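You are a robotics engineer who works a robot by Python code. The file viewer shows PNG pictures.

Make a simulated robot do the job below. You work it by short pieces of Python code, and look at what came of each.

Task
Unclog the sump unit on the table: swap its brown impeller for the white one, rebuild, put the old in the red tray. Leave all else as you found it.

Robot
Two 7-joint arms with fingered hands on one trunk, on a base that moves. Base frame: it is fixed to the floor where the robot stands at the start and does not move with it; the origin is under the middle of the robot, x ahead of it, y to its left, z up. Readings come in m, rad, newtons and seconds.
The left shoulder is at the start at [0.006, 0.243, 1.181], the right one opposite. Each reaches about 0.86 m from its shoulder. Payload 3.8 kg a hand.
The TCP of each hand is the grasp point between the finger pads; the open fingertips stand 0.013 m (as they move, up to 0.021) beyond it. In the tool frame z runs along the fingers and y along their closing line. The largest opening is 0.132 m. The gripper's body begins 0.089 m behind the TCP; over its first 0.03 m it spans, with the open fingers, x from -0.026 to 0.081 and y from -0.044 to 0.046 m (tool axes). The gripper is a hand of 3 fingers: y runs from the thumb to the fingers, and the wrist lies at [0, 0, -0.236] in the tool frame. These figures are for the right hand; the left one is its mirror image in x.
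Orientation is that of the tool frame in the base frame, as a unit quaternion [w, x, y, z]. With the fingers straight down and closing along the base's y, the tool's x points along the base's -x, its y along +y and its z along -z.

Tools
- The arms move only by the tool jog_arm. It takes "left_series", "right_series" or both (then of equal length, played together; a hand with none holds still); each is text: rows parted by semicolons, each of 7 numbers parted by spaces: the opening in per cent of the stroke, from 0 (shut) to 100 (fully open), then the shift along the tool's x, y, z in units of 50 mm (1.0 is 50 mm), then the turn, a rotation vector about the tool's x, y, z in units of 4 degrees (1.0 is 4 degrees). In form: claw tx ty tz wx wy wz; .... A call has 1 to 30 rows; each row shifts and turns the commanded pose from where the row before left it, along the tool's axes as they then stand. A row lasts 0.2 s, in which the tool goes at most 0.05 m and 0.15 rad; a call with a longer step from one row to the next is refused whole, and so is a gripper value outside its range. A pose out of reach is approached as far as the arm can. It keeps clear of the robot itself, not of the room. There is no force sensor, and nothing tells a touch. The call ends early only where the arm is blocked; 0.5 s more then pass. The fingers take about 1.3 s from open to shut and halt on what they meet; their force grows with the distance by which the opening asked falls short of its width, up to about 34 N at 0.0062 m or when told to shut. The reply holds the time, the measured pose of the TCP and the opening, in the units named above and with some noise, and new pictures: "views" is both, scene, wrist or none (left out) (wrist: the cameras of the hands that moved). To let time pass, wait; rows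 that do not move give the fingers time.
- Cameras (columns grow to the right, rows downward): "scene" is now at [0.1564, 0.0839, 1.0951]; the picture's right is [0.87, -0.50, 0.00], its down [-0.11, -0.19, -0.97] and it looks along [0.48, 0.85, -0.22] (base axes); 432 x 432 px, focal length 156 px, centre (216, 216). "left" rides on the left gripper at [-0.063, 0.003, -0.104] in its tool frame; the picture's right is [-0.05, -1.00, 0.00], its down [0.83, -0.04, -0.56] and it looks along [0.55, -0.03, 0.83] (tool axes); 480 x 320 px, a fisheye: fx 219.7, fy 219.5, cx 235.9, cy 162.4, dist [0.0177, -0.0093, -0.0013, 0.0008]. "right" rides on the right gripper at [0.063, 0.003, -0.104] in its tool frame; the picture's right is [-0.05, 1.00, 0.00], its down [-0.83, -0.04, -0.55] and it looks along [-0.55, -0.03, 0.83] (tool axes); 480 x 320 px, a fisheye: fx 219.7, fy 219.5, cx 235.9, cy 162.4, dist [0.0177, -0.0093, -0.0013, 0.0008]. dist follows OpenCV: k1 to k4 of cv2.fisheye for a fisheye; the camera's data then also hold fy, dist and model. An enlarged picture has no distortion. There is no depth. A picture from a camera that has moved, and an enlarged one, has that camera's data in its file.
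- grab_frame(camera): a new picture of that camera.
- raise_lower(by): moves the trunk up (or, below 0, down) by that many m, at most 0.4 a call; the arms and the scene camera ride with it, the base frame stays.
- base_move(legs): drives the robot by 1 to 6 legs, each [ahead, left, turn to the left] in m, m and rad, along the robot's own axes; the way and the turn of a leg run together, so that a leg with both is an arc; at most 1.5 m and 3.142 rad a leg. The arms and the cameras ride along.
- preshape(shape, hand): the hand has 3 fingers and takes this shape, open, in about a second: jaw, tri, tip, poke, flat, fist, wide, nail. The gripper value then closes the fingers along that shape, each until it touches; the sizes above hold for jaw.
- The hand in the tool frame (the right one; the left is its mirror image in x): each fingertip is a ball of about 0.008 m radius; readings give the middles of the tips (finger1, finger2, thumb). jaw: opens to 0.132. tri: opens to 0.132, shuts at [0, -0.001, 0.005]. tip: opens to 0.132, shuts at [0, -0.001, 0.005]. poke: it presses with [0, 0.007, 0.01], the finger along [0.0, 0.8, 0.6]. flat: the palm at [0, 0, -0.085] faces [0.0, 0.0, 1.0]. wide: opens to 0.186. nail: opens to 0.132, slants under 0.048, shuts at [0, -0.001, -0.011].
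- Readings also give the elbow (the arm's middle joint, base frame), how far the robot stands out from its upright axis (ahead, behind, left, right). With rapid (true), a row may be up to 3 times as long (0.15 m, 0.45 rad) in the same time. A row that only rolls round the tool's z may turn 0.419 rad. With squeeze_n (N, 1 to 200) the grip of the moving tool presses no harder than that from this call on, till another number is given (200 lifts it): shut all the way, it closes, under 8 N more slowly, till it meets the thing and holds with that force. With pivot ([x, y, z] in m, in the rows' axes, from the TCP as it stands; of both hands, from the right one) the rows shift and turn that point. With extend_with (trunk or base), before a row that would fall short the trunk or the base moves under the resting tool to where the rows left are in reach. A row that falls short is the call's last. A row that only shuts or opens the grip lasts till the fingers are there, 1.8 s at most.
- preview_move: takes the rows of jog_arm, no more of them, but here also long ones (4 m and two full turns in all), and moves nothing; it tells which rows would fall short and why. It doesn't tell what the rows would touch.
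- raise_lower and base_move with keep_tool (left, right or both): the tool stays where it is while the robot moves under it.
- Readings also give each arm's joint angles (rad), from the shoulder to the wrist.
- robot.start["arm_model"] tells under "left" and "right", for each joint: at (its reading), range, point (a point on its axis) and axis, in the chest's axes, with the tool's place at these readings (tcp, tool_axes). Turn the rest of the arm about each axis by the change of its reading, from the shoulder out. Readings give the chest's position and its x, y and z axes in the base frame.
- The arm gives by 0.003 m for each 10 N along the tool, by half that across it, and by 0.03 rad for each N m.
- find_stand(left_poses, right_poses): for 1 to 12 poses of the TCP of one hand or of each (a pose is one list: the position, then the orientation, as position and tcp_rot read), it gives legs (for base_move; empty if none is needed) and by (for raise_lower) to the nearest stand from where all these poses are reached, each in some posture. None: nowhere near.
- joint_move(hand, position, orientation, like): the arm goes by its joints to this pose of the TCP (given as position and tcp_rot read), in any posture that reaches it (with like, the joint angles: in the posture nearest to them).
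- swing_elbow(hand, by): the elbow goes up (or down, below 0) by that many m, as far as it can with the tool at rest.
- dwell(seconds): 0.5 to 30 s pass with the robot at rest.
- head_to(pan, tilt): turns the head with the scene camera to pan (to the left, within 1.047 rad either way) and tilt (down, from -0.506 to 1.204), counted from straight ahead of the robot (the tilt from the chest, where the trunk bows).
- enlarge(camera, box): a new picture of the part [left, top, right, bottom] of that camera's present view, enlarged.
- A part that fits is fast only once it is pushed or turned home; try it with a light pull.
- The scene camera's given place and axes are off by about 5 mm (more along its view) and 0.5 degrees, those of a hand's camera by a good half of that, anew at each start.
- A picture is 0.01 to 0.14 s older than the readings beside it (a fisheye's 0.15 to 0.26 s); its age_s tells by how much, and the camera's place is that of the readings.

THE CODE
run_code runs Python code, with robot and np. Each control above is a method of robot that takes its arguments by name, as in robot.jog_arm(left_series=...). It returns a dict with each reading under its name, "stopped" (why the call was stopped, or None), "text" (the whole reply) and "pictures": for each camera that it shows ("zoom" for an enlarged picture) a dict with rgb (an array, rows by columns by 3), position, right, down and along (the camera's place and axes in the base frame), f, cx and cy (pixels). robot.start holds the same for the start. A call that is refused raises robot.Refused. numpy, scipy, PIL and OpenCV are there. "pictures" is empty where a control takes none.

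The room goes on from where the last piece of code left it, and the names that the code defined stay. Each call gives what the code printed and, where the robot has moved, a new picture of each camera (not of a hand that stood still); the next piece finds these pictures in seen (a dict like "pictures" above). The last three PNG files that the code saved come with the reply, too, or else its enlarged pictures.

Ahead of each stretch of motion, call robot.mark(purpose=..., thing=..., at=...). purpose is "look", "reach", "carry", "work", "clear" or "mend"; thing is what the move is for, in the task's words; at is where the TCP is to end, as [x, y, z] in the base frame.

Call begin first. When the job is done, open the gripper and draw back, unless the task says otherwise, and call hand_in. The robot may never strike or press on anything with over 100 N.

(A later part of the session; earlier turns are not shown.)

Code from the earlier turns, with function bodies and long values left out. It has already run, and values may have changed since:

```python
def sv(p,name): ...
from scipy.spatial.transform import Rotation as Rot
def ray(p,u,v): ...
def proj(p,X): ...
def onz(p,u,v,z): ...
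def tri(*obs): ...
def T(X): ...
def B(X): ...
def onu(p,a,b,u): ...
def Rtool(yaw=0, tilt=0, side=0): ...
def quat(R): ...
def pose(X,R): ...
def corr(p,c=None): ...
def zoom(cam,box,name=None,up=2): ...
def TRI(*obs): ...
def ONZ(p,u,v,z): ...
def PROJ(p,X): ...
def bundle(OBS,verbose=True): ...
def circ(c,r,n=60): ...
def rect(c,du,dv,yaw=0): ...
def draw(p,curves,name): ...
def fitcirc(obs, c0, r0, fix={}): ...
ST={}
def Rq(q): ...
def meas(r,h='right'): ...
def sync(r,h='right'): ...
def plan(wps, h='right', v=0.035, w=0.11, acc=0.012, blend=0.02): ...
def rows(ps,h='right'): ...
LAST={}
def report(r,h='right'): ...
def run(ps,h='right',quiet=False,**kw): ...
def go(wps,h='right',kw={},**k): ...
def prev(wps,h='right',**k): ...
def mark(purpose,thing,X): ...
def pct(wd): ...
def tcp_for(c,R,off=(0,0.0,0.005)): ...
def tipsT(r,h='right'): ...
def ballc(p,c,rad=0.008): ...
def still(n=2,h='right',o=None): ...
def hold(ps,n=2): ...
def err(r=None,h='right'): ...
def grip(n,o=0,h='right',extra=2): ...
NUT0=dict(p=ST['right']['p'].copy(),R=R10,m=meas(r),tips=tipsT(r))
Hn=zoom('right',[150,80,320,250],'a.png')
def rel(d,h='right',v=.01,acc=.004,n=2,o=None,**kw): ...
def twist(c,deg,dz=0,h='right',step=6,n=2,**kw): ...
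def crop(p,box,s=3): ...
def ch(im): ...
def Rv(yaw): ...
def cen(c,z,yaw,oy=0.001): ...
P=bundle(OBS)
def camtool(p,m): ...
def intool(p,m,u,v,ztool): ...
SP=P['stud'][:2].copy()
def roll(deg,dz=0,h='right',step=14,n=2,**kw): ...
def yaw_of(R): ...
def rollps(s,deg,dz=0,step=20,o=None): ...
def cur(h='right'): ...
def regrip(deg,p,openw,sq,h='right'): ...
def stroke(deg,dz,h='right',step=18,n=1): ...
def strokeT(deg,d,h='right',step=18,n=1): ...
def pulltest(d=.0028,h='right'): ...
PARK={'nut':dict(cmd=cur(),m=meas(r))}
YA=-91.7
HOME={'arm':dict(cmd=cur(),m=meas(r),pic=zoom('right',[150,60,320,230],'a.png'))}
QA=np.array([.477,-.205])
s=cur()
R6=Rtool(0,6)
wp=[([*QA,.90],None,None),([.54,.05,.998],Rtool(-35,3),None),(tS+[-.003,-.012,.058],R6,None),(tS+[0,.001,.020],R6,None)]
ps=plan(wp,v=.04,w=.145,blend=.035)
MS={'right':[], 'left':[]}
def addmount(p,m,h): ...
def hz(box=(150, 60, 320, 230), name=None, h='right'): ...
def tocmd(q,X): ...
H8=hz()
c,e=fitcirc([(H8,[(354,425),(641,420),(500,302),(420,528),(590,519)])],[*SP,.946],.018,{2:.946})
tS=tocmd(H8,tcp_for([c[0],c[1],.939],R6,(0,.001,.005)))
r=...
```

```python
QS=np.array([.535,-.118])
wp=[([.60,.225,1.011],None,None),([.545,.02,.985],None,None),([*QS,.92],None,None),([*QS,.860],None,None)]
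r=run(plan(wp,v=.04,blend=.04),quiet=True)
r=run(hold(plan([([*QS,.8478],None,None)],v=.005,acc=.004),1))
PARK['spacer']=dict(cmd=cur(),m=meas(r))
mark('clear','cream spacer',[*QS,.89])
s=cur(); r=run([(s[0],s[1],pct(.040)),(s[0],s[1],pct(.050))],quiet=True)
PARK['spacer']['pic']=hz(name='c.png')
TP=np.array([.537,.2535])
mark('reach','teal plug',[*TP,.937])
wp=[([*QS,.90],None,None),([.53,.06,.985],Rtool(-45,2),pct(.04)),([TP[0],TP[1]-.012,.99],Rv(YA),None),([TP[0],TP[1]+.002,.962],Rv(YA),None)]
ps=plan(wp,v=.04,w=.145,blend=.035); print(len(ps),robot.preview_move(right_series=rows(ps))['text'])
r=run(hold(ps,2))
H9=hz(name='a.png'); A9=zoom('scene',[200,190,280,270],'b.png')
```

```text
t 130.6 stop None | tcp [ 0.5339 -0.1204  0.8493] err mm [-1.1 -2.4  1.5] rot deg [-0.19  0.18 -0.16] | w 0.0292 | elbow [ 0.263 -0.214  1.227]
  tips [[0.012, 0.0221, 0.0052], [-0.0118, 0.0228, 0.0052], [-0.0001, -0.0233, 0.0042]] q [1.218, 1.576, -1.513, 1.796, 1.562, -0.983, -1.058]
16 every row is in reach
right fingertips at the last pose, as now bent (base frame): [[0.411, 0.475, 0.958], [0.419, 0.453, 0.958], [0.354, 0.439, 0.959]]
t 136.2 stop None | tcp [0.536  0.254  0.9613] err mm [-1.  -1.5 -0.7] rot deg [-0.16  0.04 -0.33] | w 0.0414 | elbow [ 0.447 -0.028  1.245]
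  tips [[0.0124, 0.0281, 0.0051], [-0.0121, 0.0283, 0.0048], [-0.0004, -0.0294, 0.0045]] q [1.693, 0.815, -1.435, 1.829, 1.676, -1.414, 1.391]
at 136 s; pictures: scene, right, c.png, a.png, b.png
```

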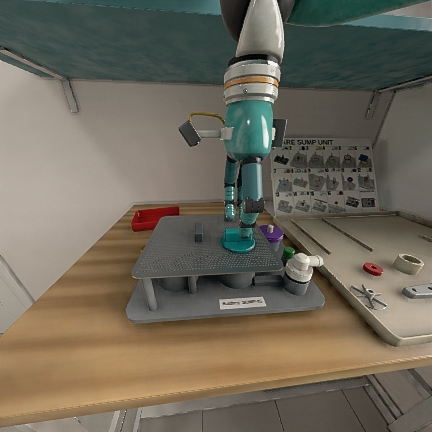

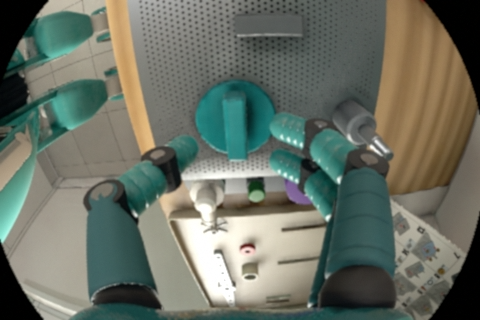

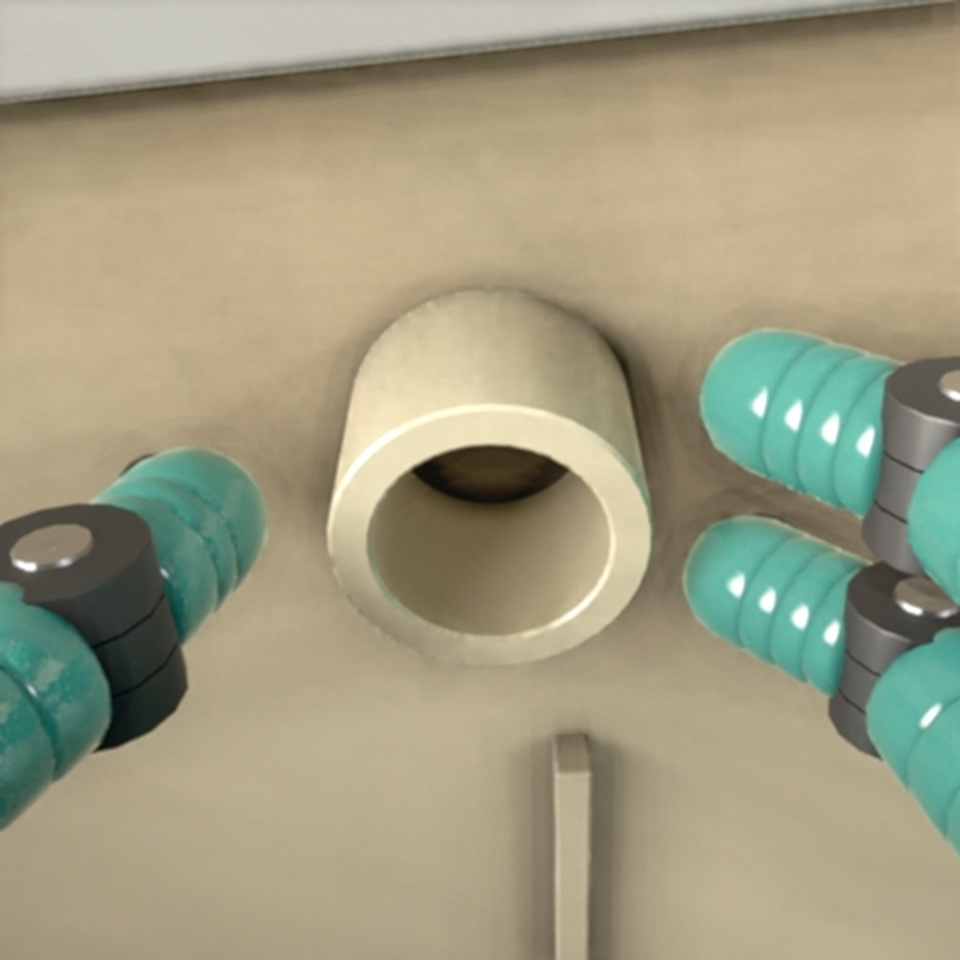

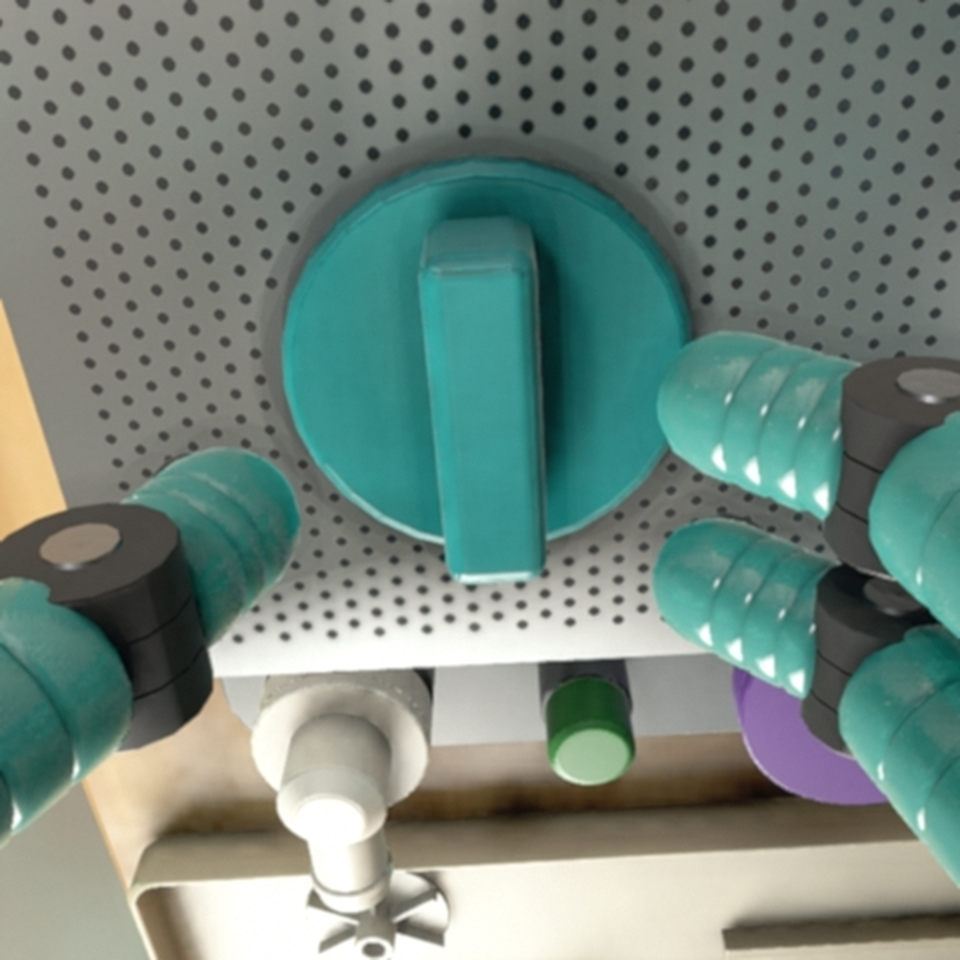

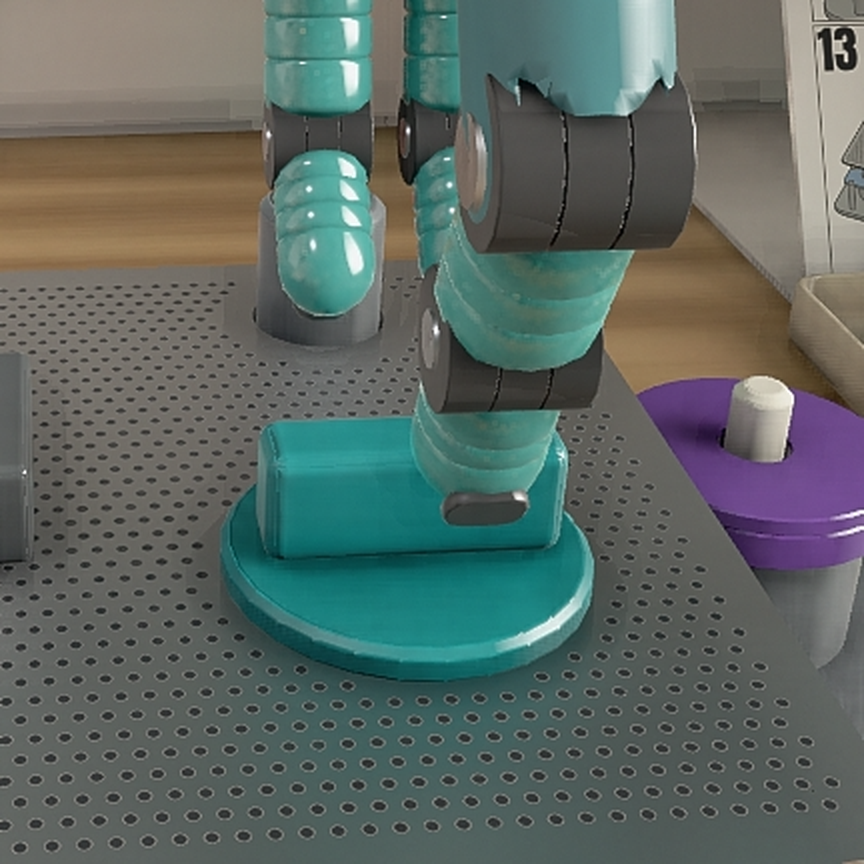

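```python
a,b=ONZ(H9,476,268,.941),ONZ(H9,497,580,.941); print(a,b,(a+b)/2,np.degrees(np.arctan2(a[0]-b[0],a[1]-b[1])))
c,e=fitcirc([(H9,[(283,350),(487,164),(692,340),(340,490),(620,500),(400,533)])],[*TP,.922],.028,{2:.922}); print(c,e)
TP=c[:2].copy()
tT=tocmd(H9,tcp_for([*TP,.9325],Rv(YA),(0,-.0005,.005))); print(tT)
r=run(hold(plan([(tT,None,pct(.034))],v=.01,acc=.005),1))
r=grip(20,extra=1)
HOME['teal']=dict(cmd=cur(),m=meas(r),pic=hz(name='a.png'))
mark('work','teal plug',tT+[0,0,.003])
dz=pulltest(.0035)
hz(name='b.png'); A9=zoom('scene',[200,190,280,270],'c.png')
```

```text
[0.5382 0.2767 0.941 ] [0.5369 0.2334 0.941 ] [0.5376 0.2551 0.941 ] 1.5932496466327626
[0.5376 0.2553 0.922  0.0287] 1.3
[0.5391 0.2568 0.9382]
t 137.3 stop None | tcp [0.5386 0.2544 0.9395] err mm [-0.5 -2.4  1.3] rot deg [-0.16  0.04 -0.27] | w 0.0332 | elbow [ 0.449 -0.028  1.23 ]
  tips [[0.0119, 0.0255, 0.0046], [-0.0118, 0.0249, 0.0051], [0.0003, -0.0264, 0.0044]] q [1.656, 0.794, -1.454, 1.815, 1.634, -1.386, 1.389]
t 139.5 stop None | tcp [0.5385 0.2544 0.9391] err mm [-0.6 -2.3  0.9] rot deg [-0.16  0.04 -0.27] | w 0.0095 | elbow [ 0.449 -0.028  1.23 ]
  tips [[0.0118, 0.011, 0.0047], [-0.0119, 0.0119, 0.0052], [-0.0002, -0.0141, 0.0041]] q [1.656, 0.794, -1.456, 1.815, 1.634, -1.386, 1.389]
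pull 0.0035 followed 0.0005 w 0.0089
at 140 s; pictures: scene, right, a.png, b.png, c.png
```

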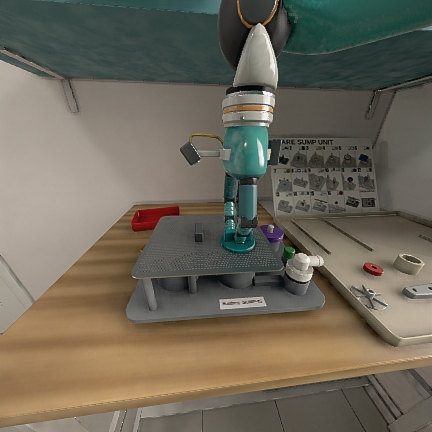

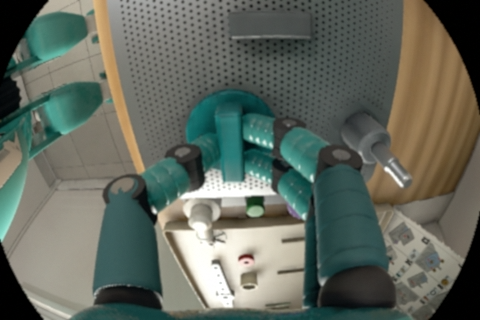

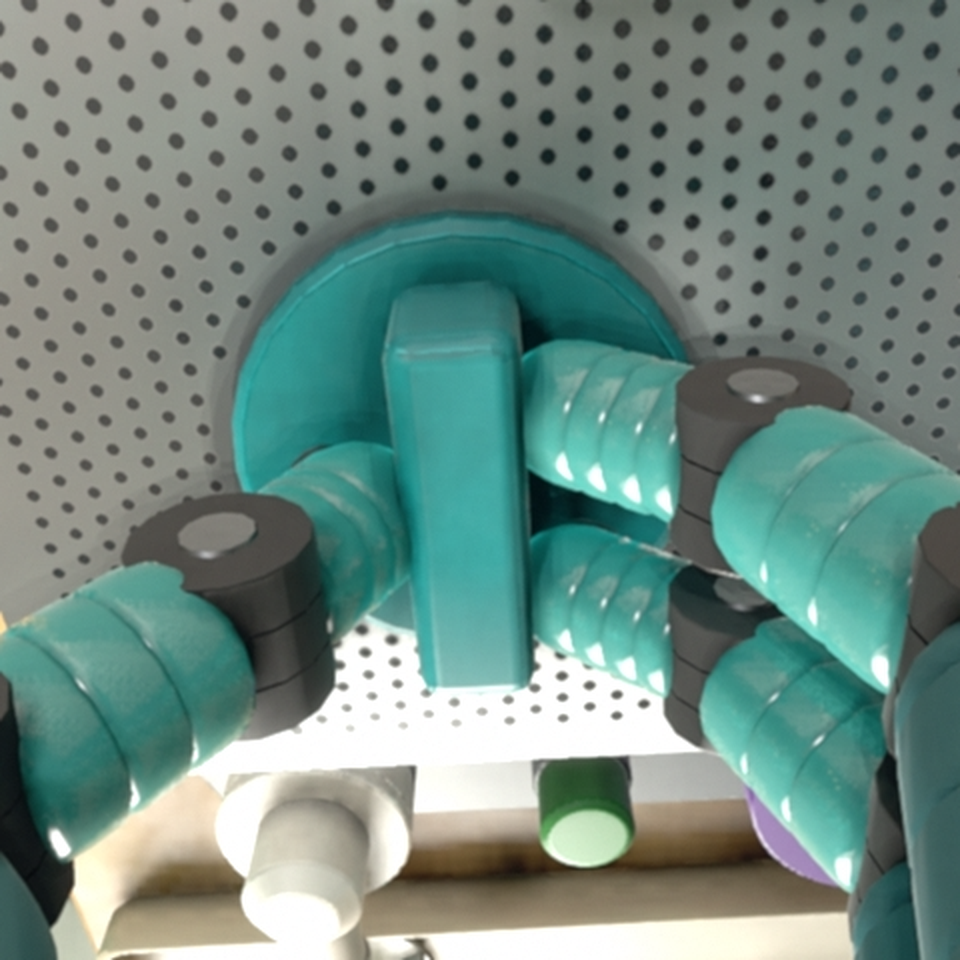

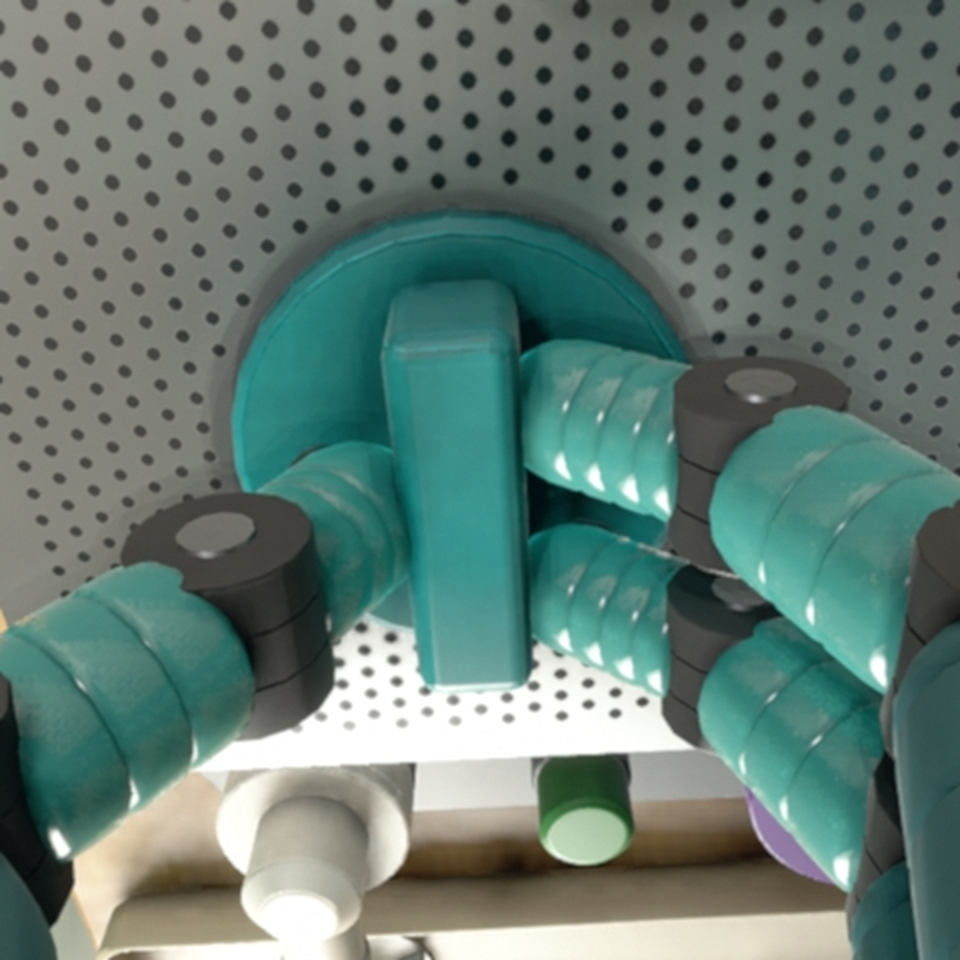

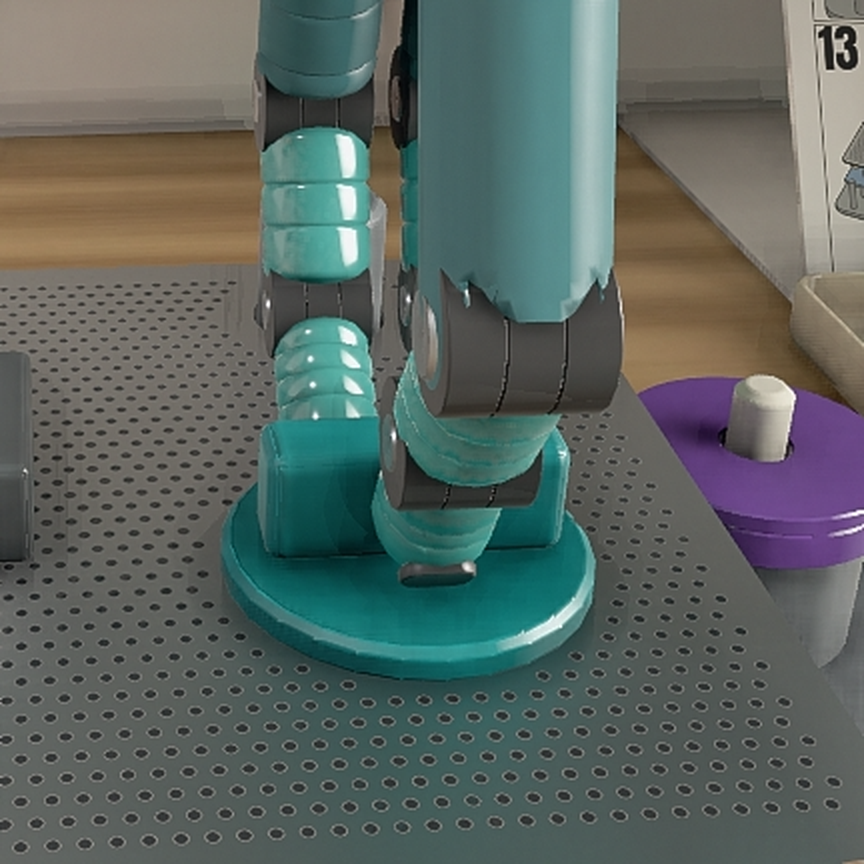

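```python
s=ST['right']; CT=(s['p']+T(s['R']@np.array([0,-.001,0])))[:2]
r=twist(CT,30,-0.001,step=5)
hz(name='a.png'); A9=zoom('scene',[200,190,280,270],'b.png')
```

```text
t 142.3 stop None | tcp [0.5395 0.2544 0.9395] err mm [ 0.5 -2.8 -1.2] rot deg [ 0.    0.   -0.16] | w 0.0087 | elbow [ 0.446 -0.025  1.231]
  tips [[0.0118, 0.011, 0.0047], [-0.0119, 0.0119, 0.0052], [-0.0002, -0.0141, 0.0041]] q [1.656, 0.794, -1.449, 1.817, 1.632, -1.391, 0.869]
at 142 s; pictures: scene, right, a.png, b.png
```

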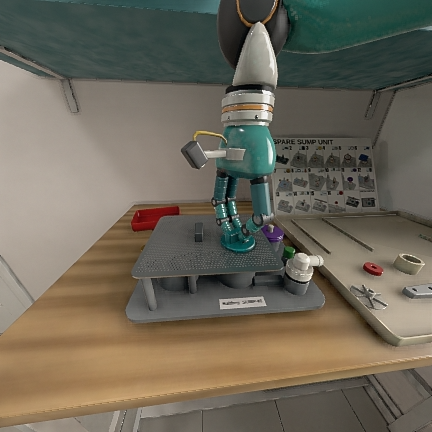

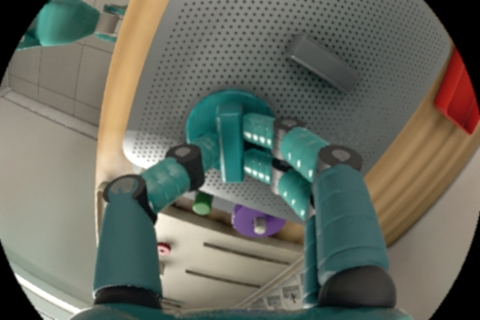

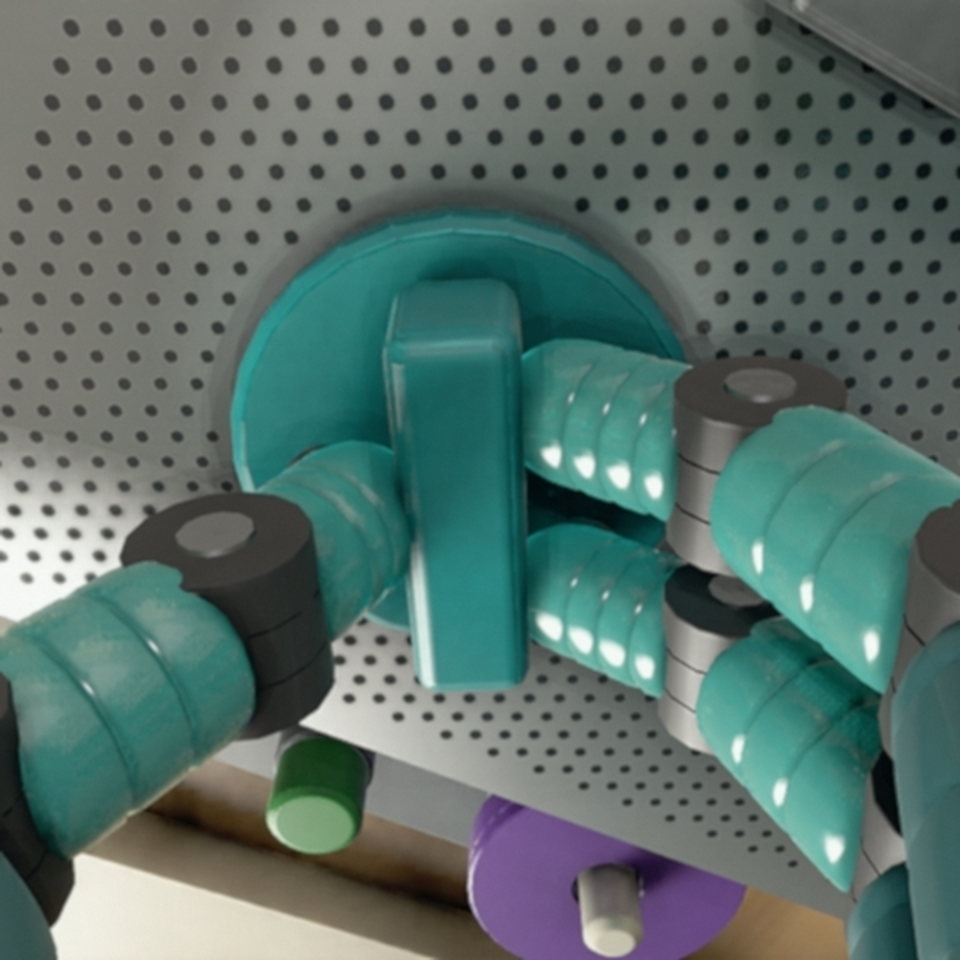

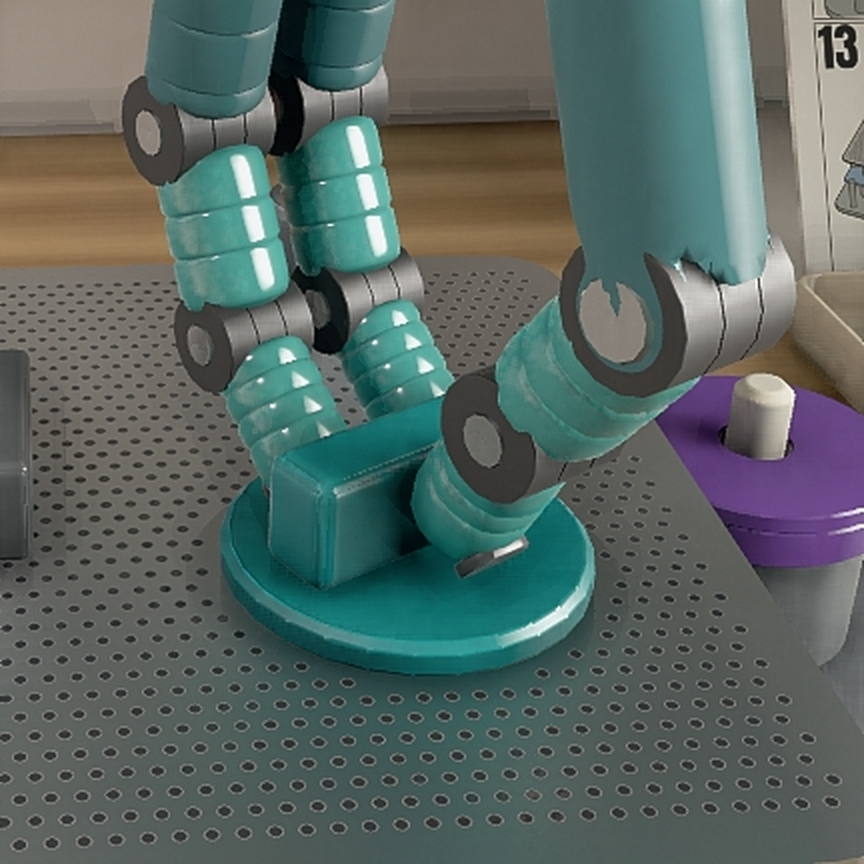

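```python
r=twist(CT,30,0.0015,step=6)
hz(name='a.png'); A9=zoom('scene',[200,190,280,270],'b.png')
```

```text
t 144.2 stop None | tcp [0.5384 0.2555 0.9401] err mm [-0.2 -2.2 -2.1] rot deg [-0.1   0.05  0.06] | w 0.0086 | elbow [ 0.447 -0.029  1.225]
  tips [[0.0118, 0.011, 0.0047], [-0.0119, 0.0119, 0.0052], [-0.0002, -0.0141, 0.0041]] q [1.641, 0.791, -1.424, 1.817, 1.621, -1.41, 0.346]
at 144 s; pictures: scene, right, a.png, b.png
```

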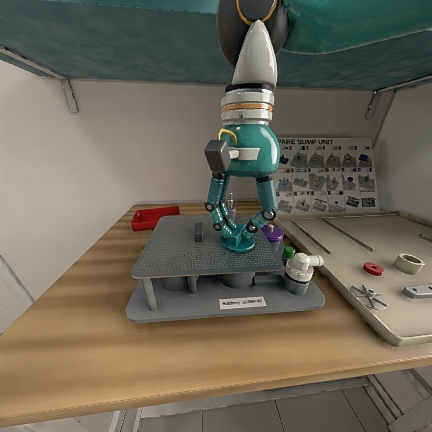

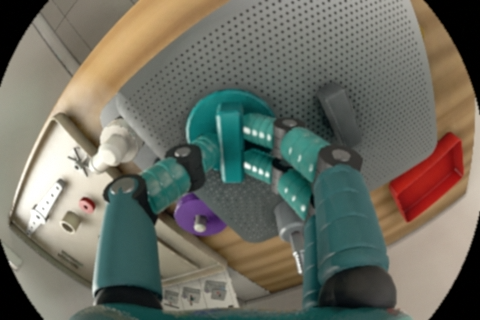

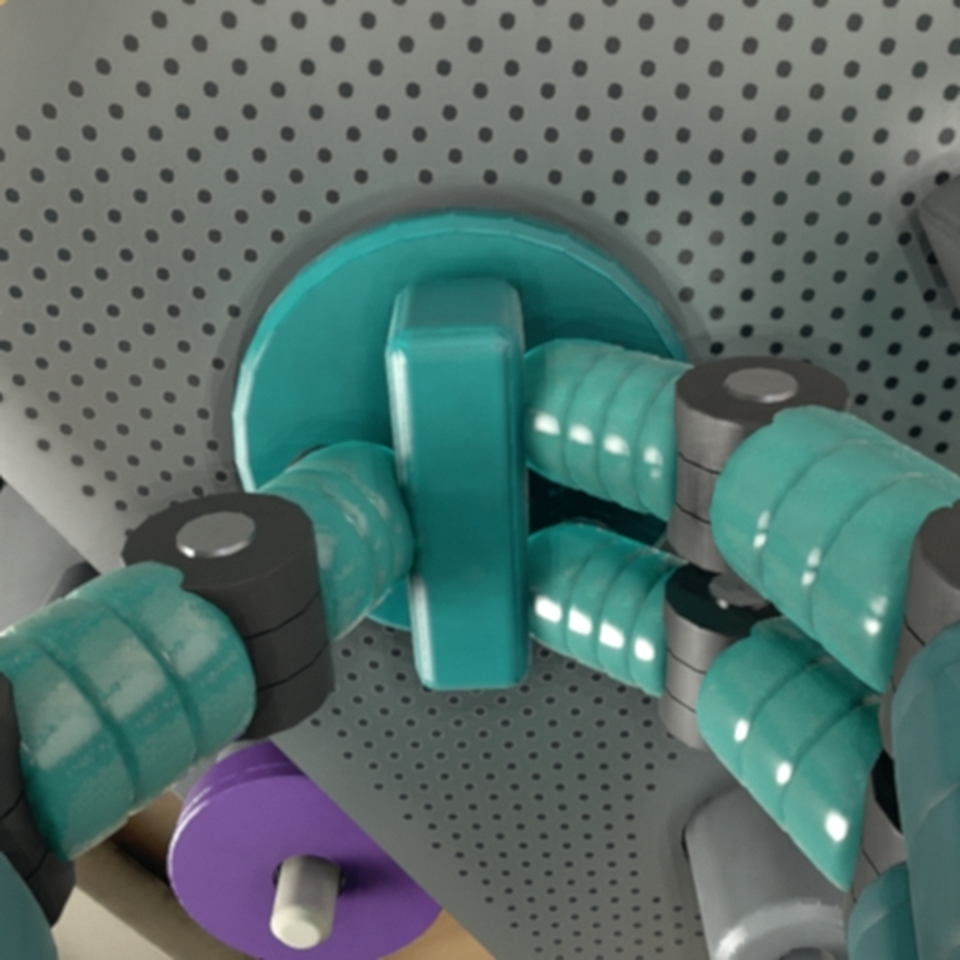

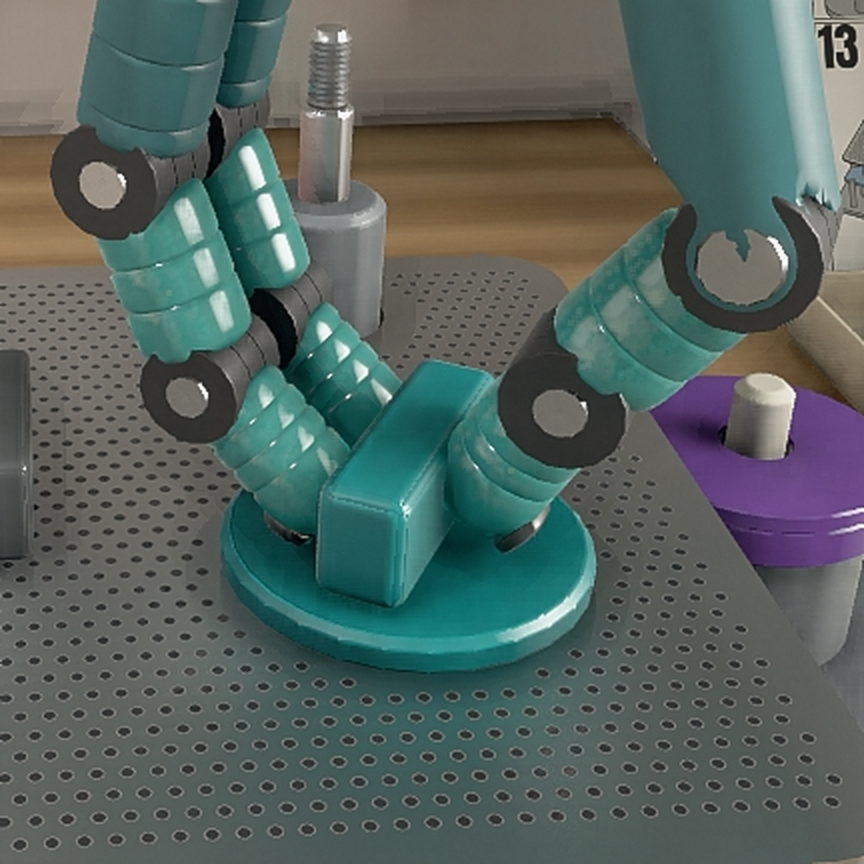

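```python
r=twist(CT,30,0.001,step=6)
hz(name='a.png'); A9=zoom('scene',[200,190,280,270],'b.png')
```

```text
t 146.1 stop None | tcp [0.5376 0.2557 0.9416] err mm [-0.5 -2.  -1.6] rot deg [ 0.11 -0.03 -0.11] | w 0.008 | elbow [ 0.447 -0.029  1.225]
  tips [[0.0115, 0.011, 0.0064], [-0.0119, 0.0119, 0.0052], [-0.0002, -0.0141, 0.0041]] q [1.639, 0.794, -1.419, 1.819, 1.623, -1.414, -0.178]
at 146 s; pictures: scene, right, a.png, b.png
```

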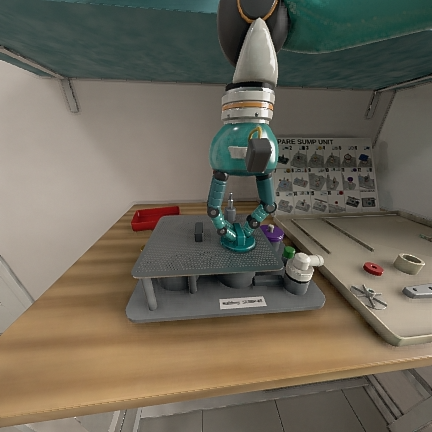

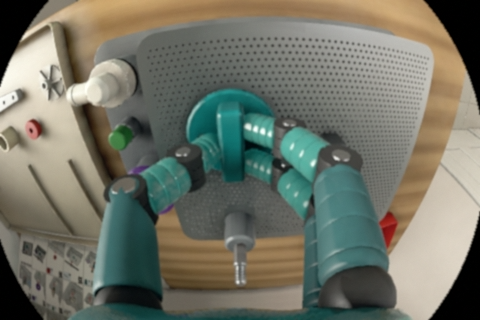

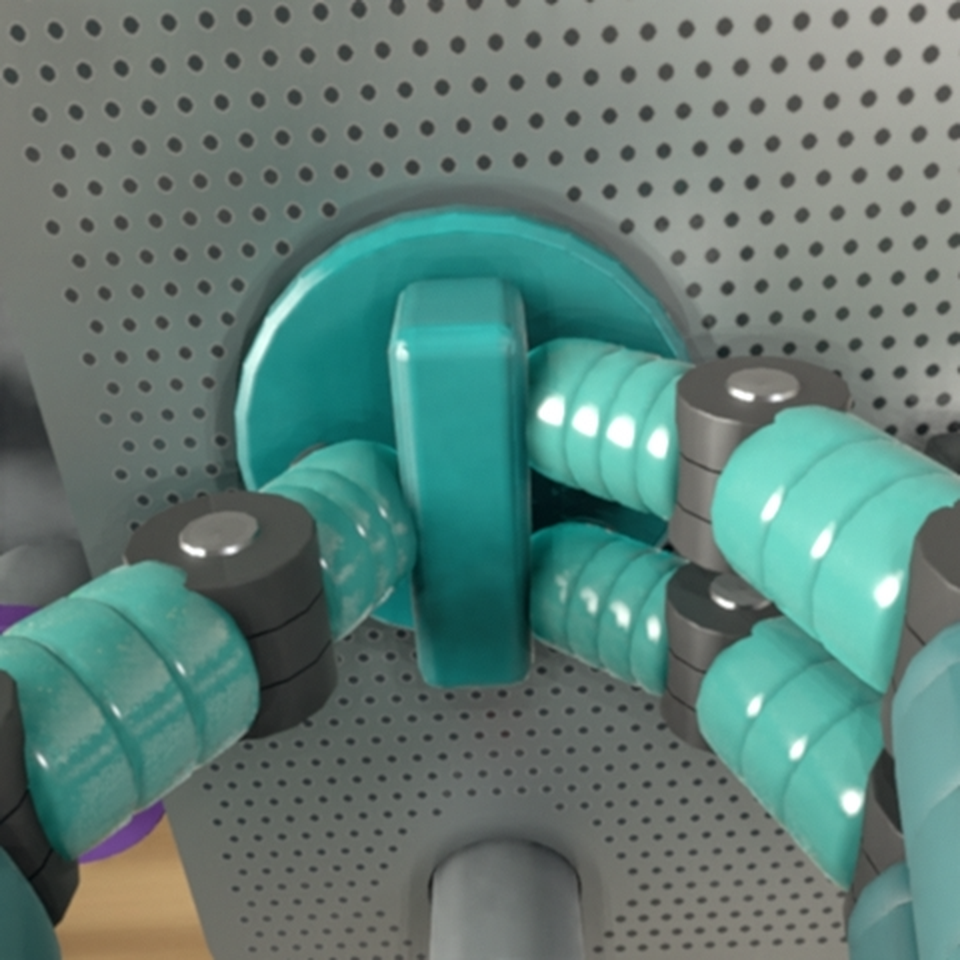

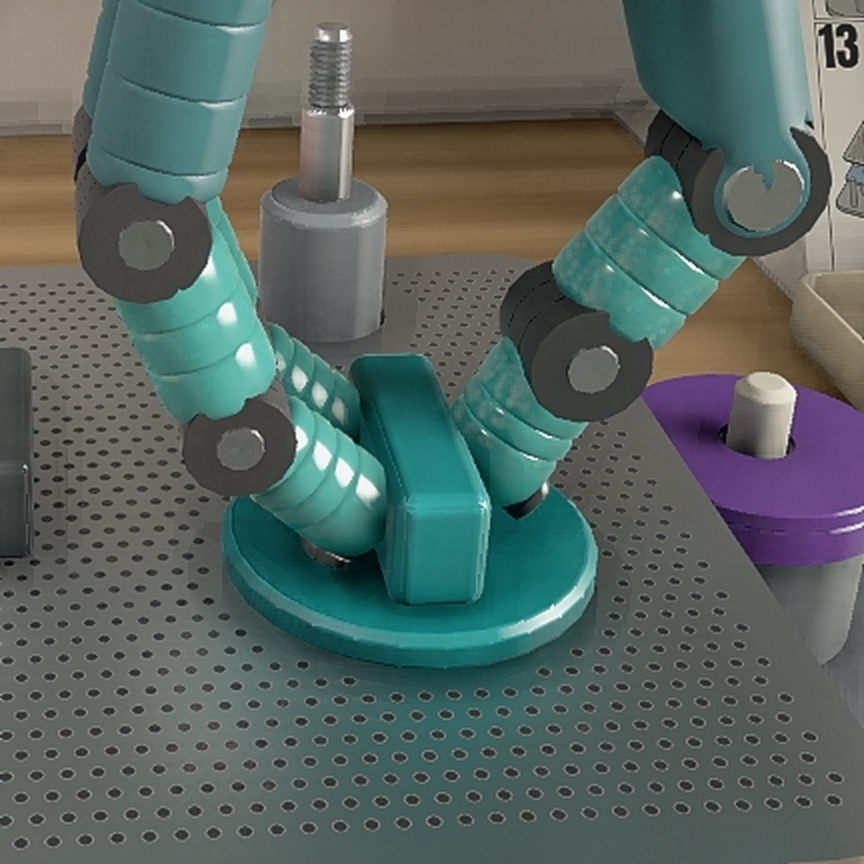

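```python
r=twist(CT,30,0.0012,step=6)
hz(name='a.png'); A9=zoom('scene',[200,190,280,270],'b.png')
```

```text
t 148.0 stop None | tcp [0.5369 0.2556 0.9428] err mm [-0.7 -2.  -1.6] rot deg [ 0.11  0.   -0.14] | w 0.0077 | elbow [ 0.447 -0.027  1.222]
  tips [[0.012, 0.0115, 0.0064], [-0.012, 0.0112, 0.0065], [-0.0002, -0.0141, 0.0041]] q [1.632, 0.791, -1.412, 1.819, 1.621, -1.419, -0.702]
at 148 s; pictures: scene, right, a.png, b.png
```

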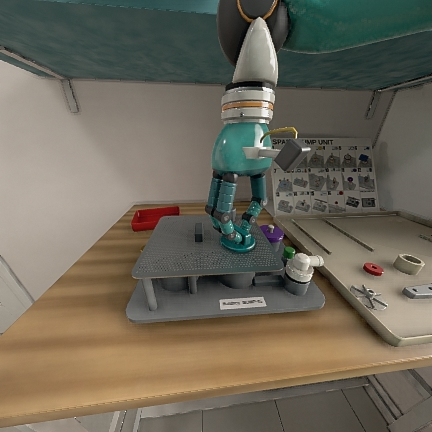

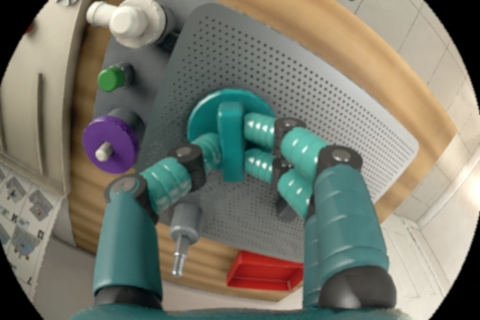

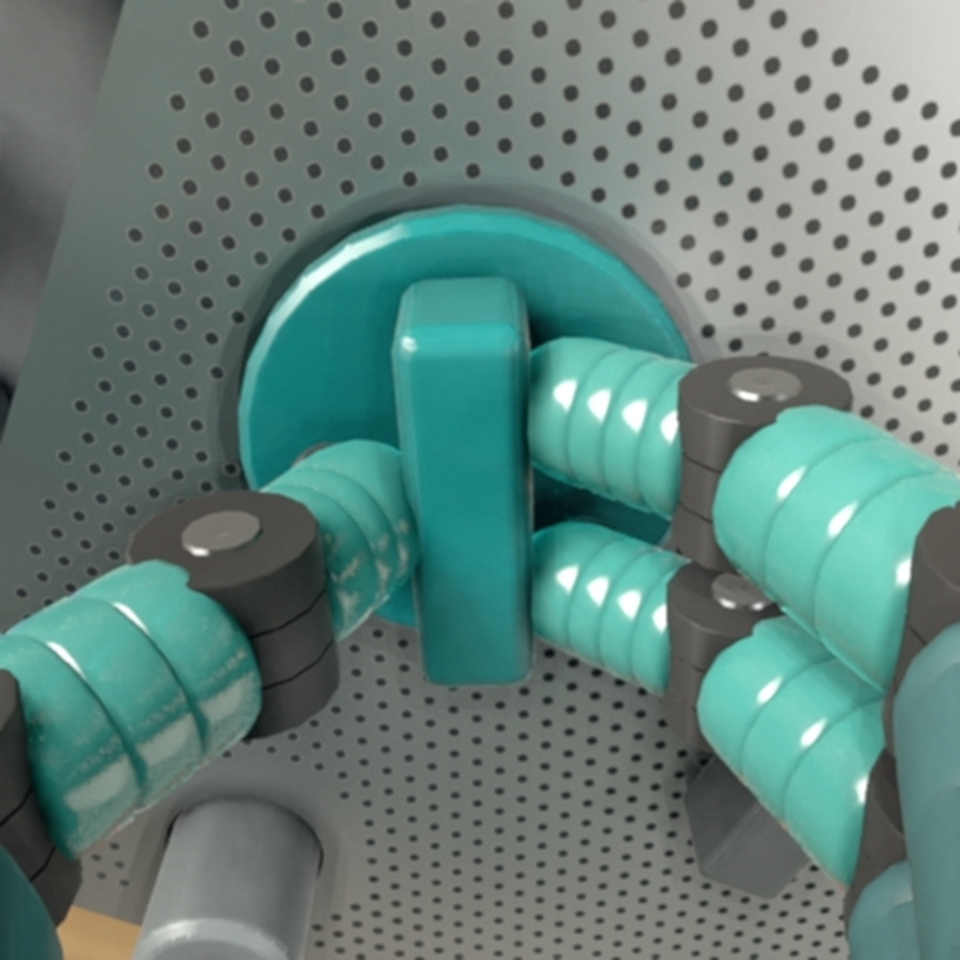

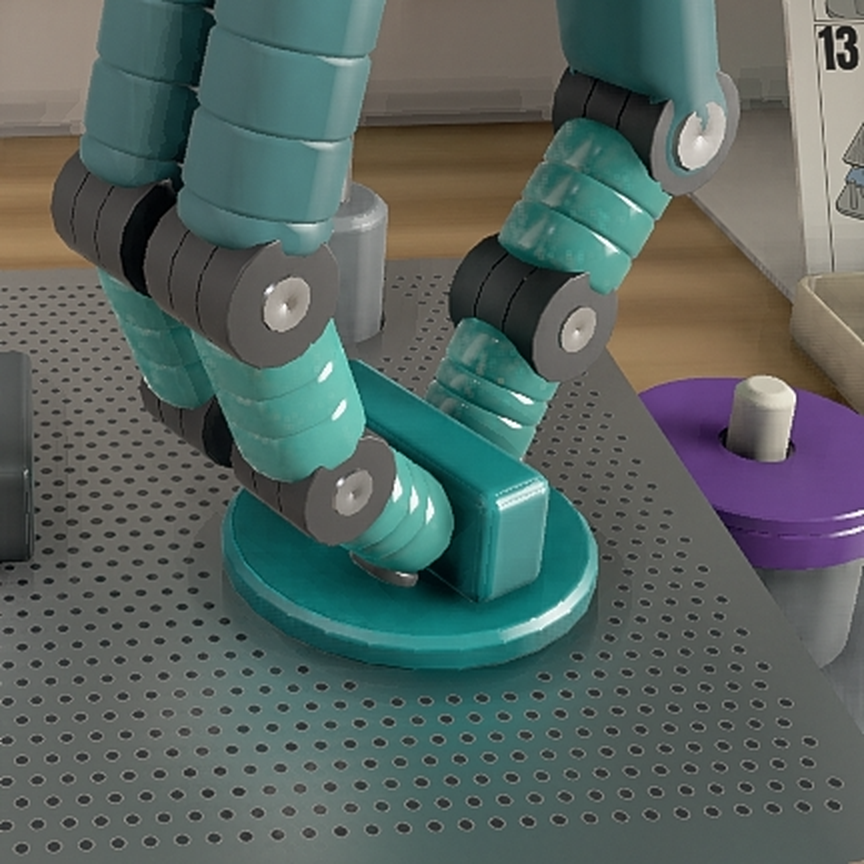

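```python
dz=pulltest(.002); report(LAST['r'])
A9=zoom('scene',[200,190,280,270],'b.png')
```

```text
pull 0.002 followed 0.0002 w 0.0077
t 148.7 stop None | tcp [0.5368 0.2558 0.943 ] err mm [-0.8 -1.9 -3.4] rot deg [-0.01  0.34 -0.14] | w 0.0077 | elbow [ 0.448 -0.026  1.222]
  tips [[0.012, 0.0115, 0.0064], [-0.012, 0.0112, 0.0065], [-0.0002, -0.0141, 0.0041]] q [1.634, 0.791, -1.412, 1.817, 1.623, -1.421, -0.7]
at 149 s; pictures: scene, b.png
```

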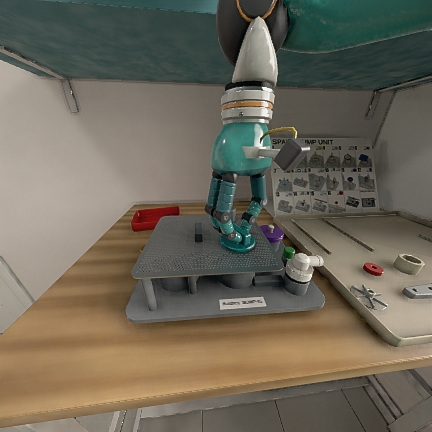

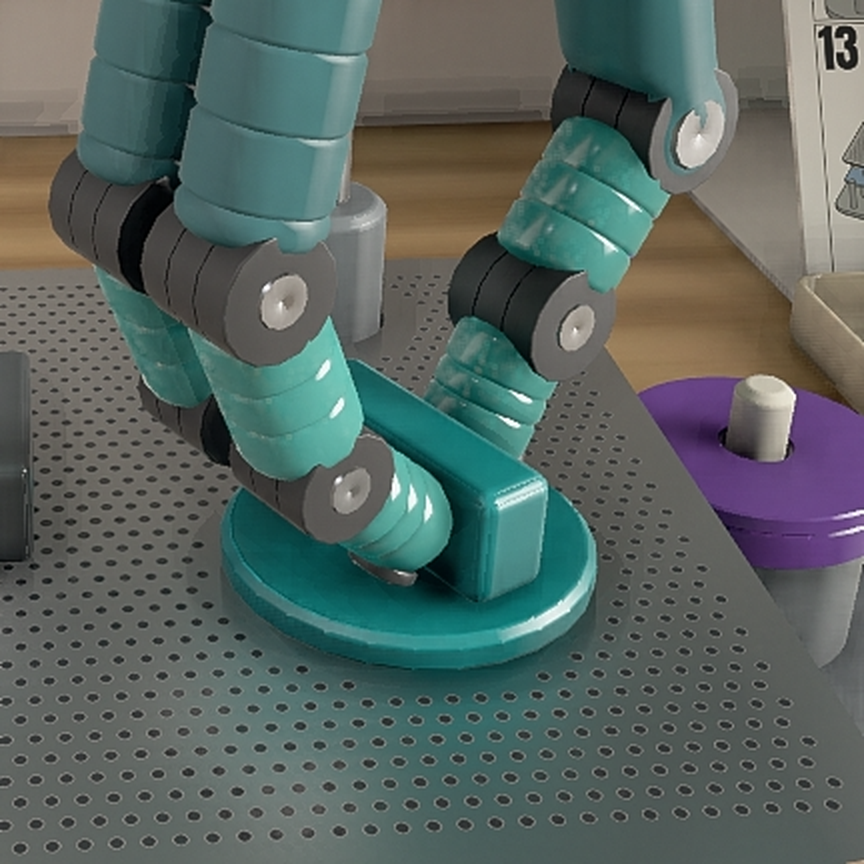

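```python
r=twist(CT,70,0.0008,step=6.5)
hz(name='a.png'); A9=zoom('scene',[200,190,280,270],'b.png')
```

```text
t 152.0 stop None | tcp [0.5376 0.2561 0.9485] err mm [ 0.5 -0.6  1.3] rot deg [-0.07  0.09 -0.14] | w 0.0078 | elbow [ 0.448 -0.025  1.218]
  tips [[0.0118, 0.0109, 0.0051], [-0.0121, 0.0112, 0.0049], [-0.0002, -0.0141, 0.0041]] q [1.62, 0.794, -1.377, 1.822, 1.614, -1.452, -1.92]
at 152 s; pictures: scene, right, a.png, b.png
```

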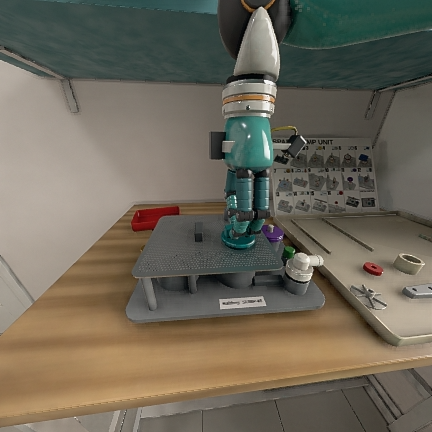

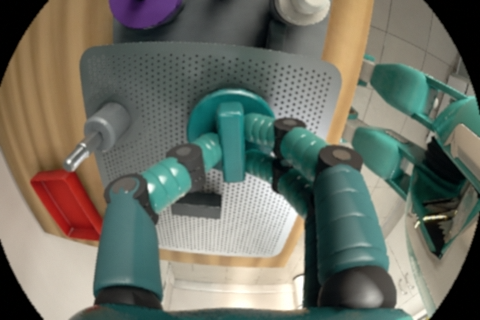

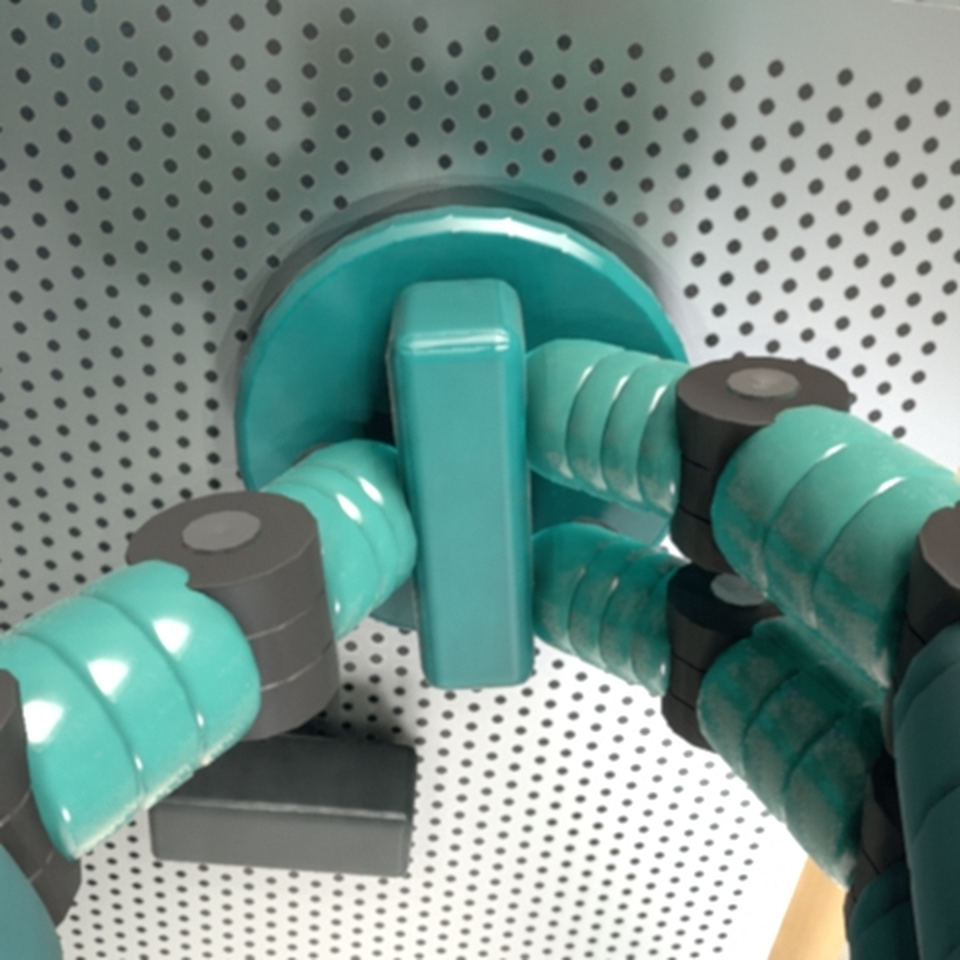

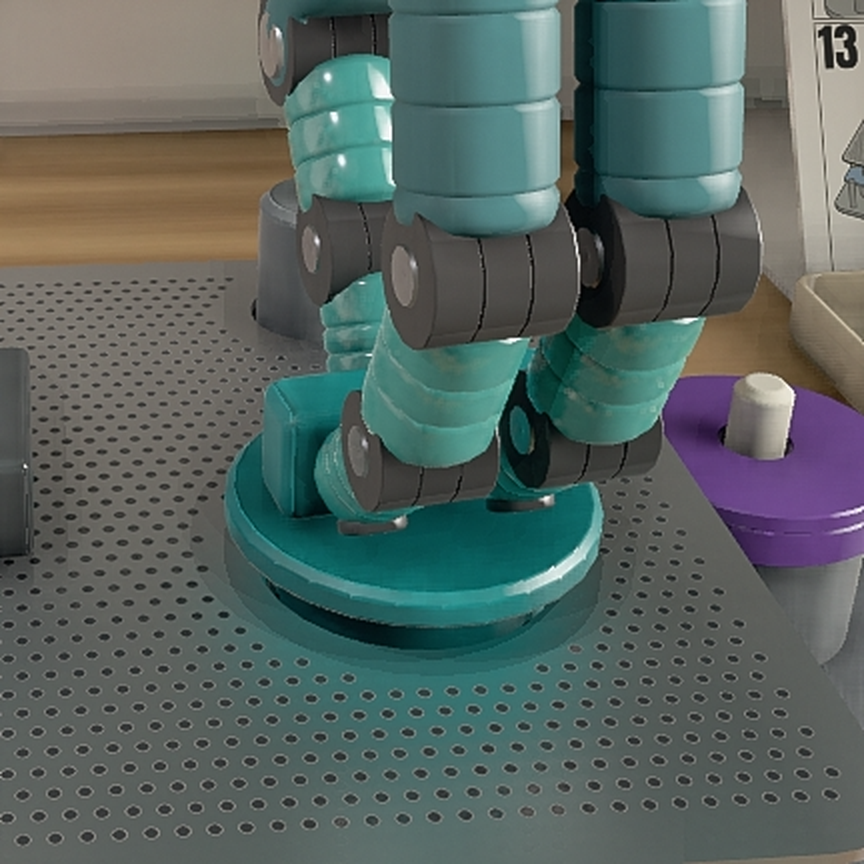

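```python
HOME['teal_free']=dict(cmd=cur(),m=meas(r))
mark('carry','teal plug',[.60,-.228,.89])
r=rel([0,0,.06],v=.014,acc=.005,n=1)
hz(name='a.png'); A9=zoom('scene',[190,160,290,260],'b.png')
```

```text
t 153.8 stop None | tcp [0.5365 0.2548 1.0083] err mm [-0.6 -1.8  1.1] rot deg [ 0.    0.   -0.14] | w 0.0078 | elbow [ 0.442 -0.03   1.253]
  tips [[0.0118, 0.0109, 0.0051], [-0.0121, 0.0112, 0.0049], [-0.0002, -0.0141, 0.0041]] q [1.716, 0.829, -1.319, 1.819, 1.728, -1.532, -1.932]
at 154 s; pictures: scene, right, a.png, b.png
```

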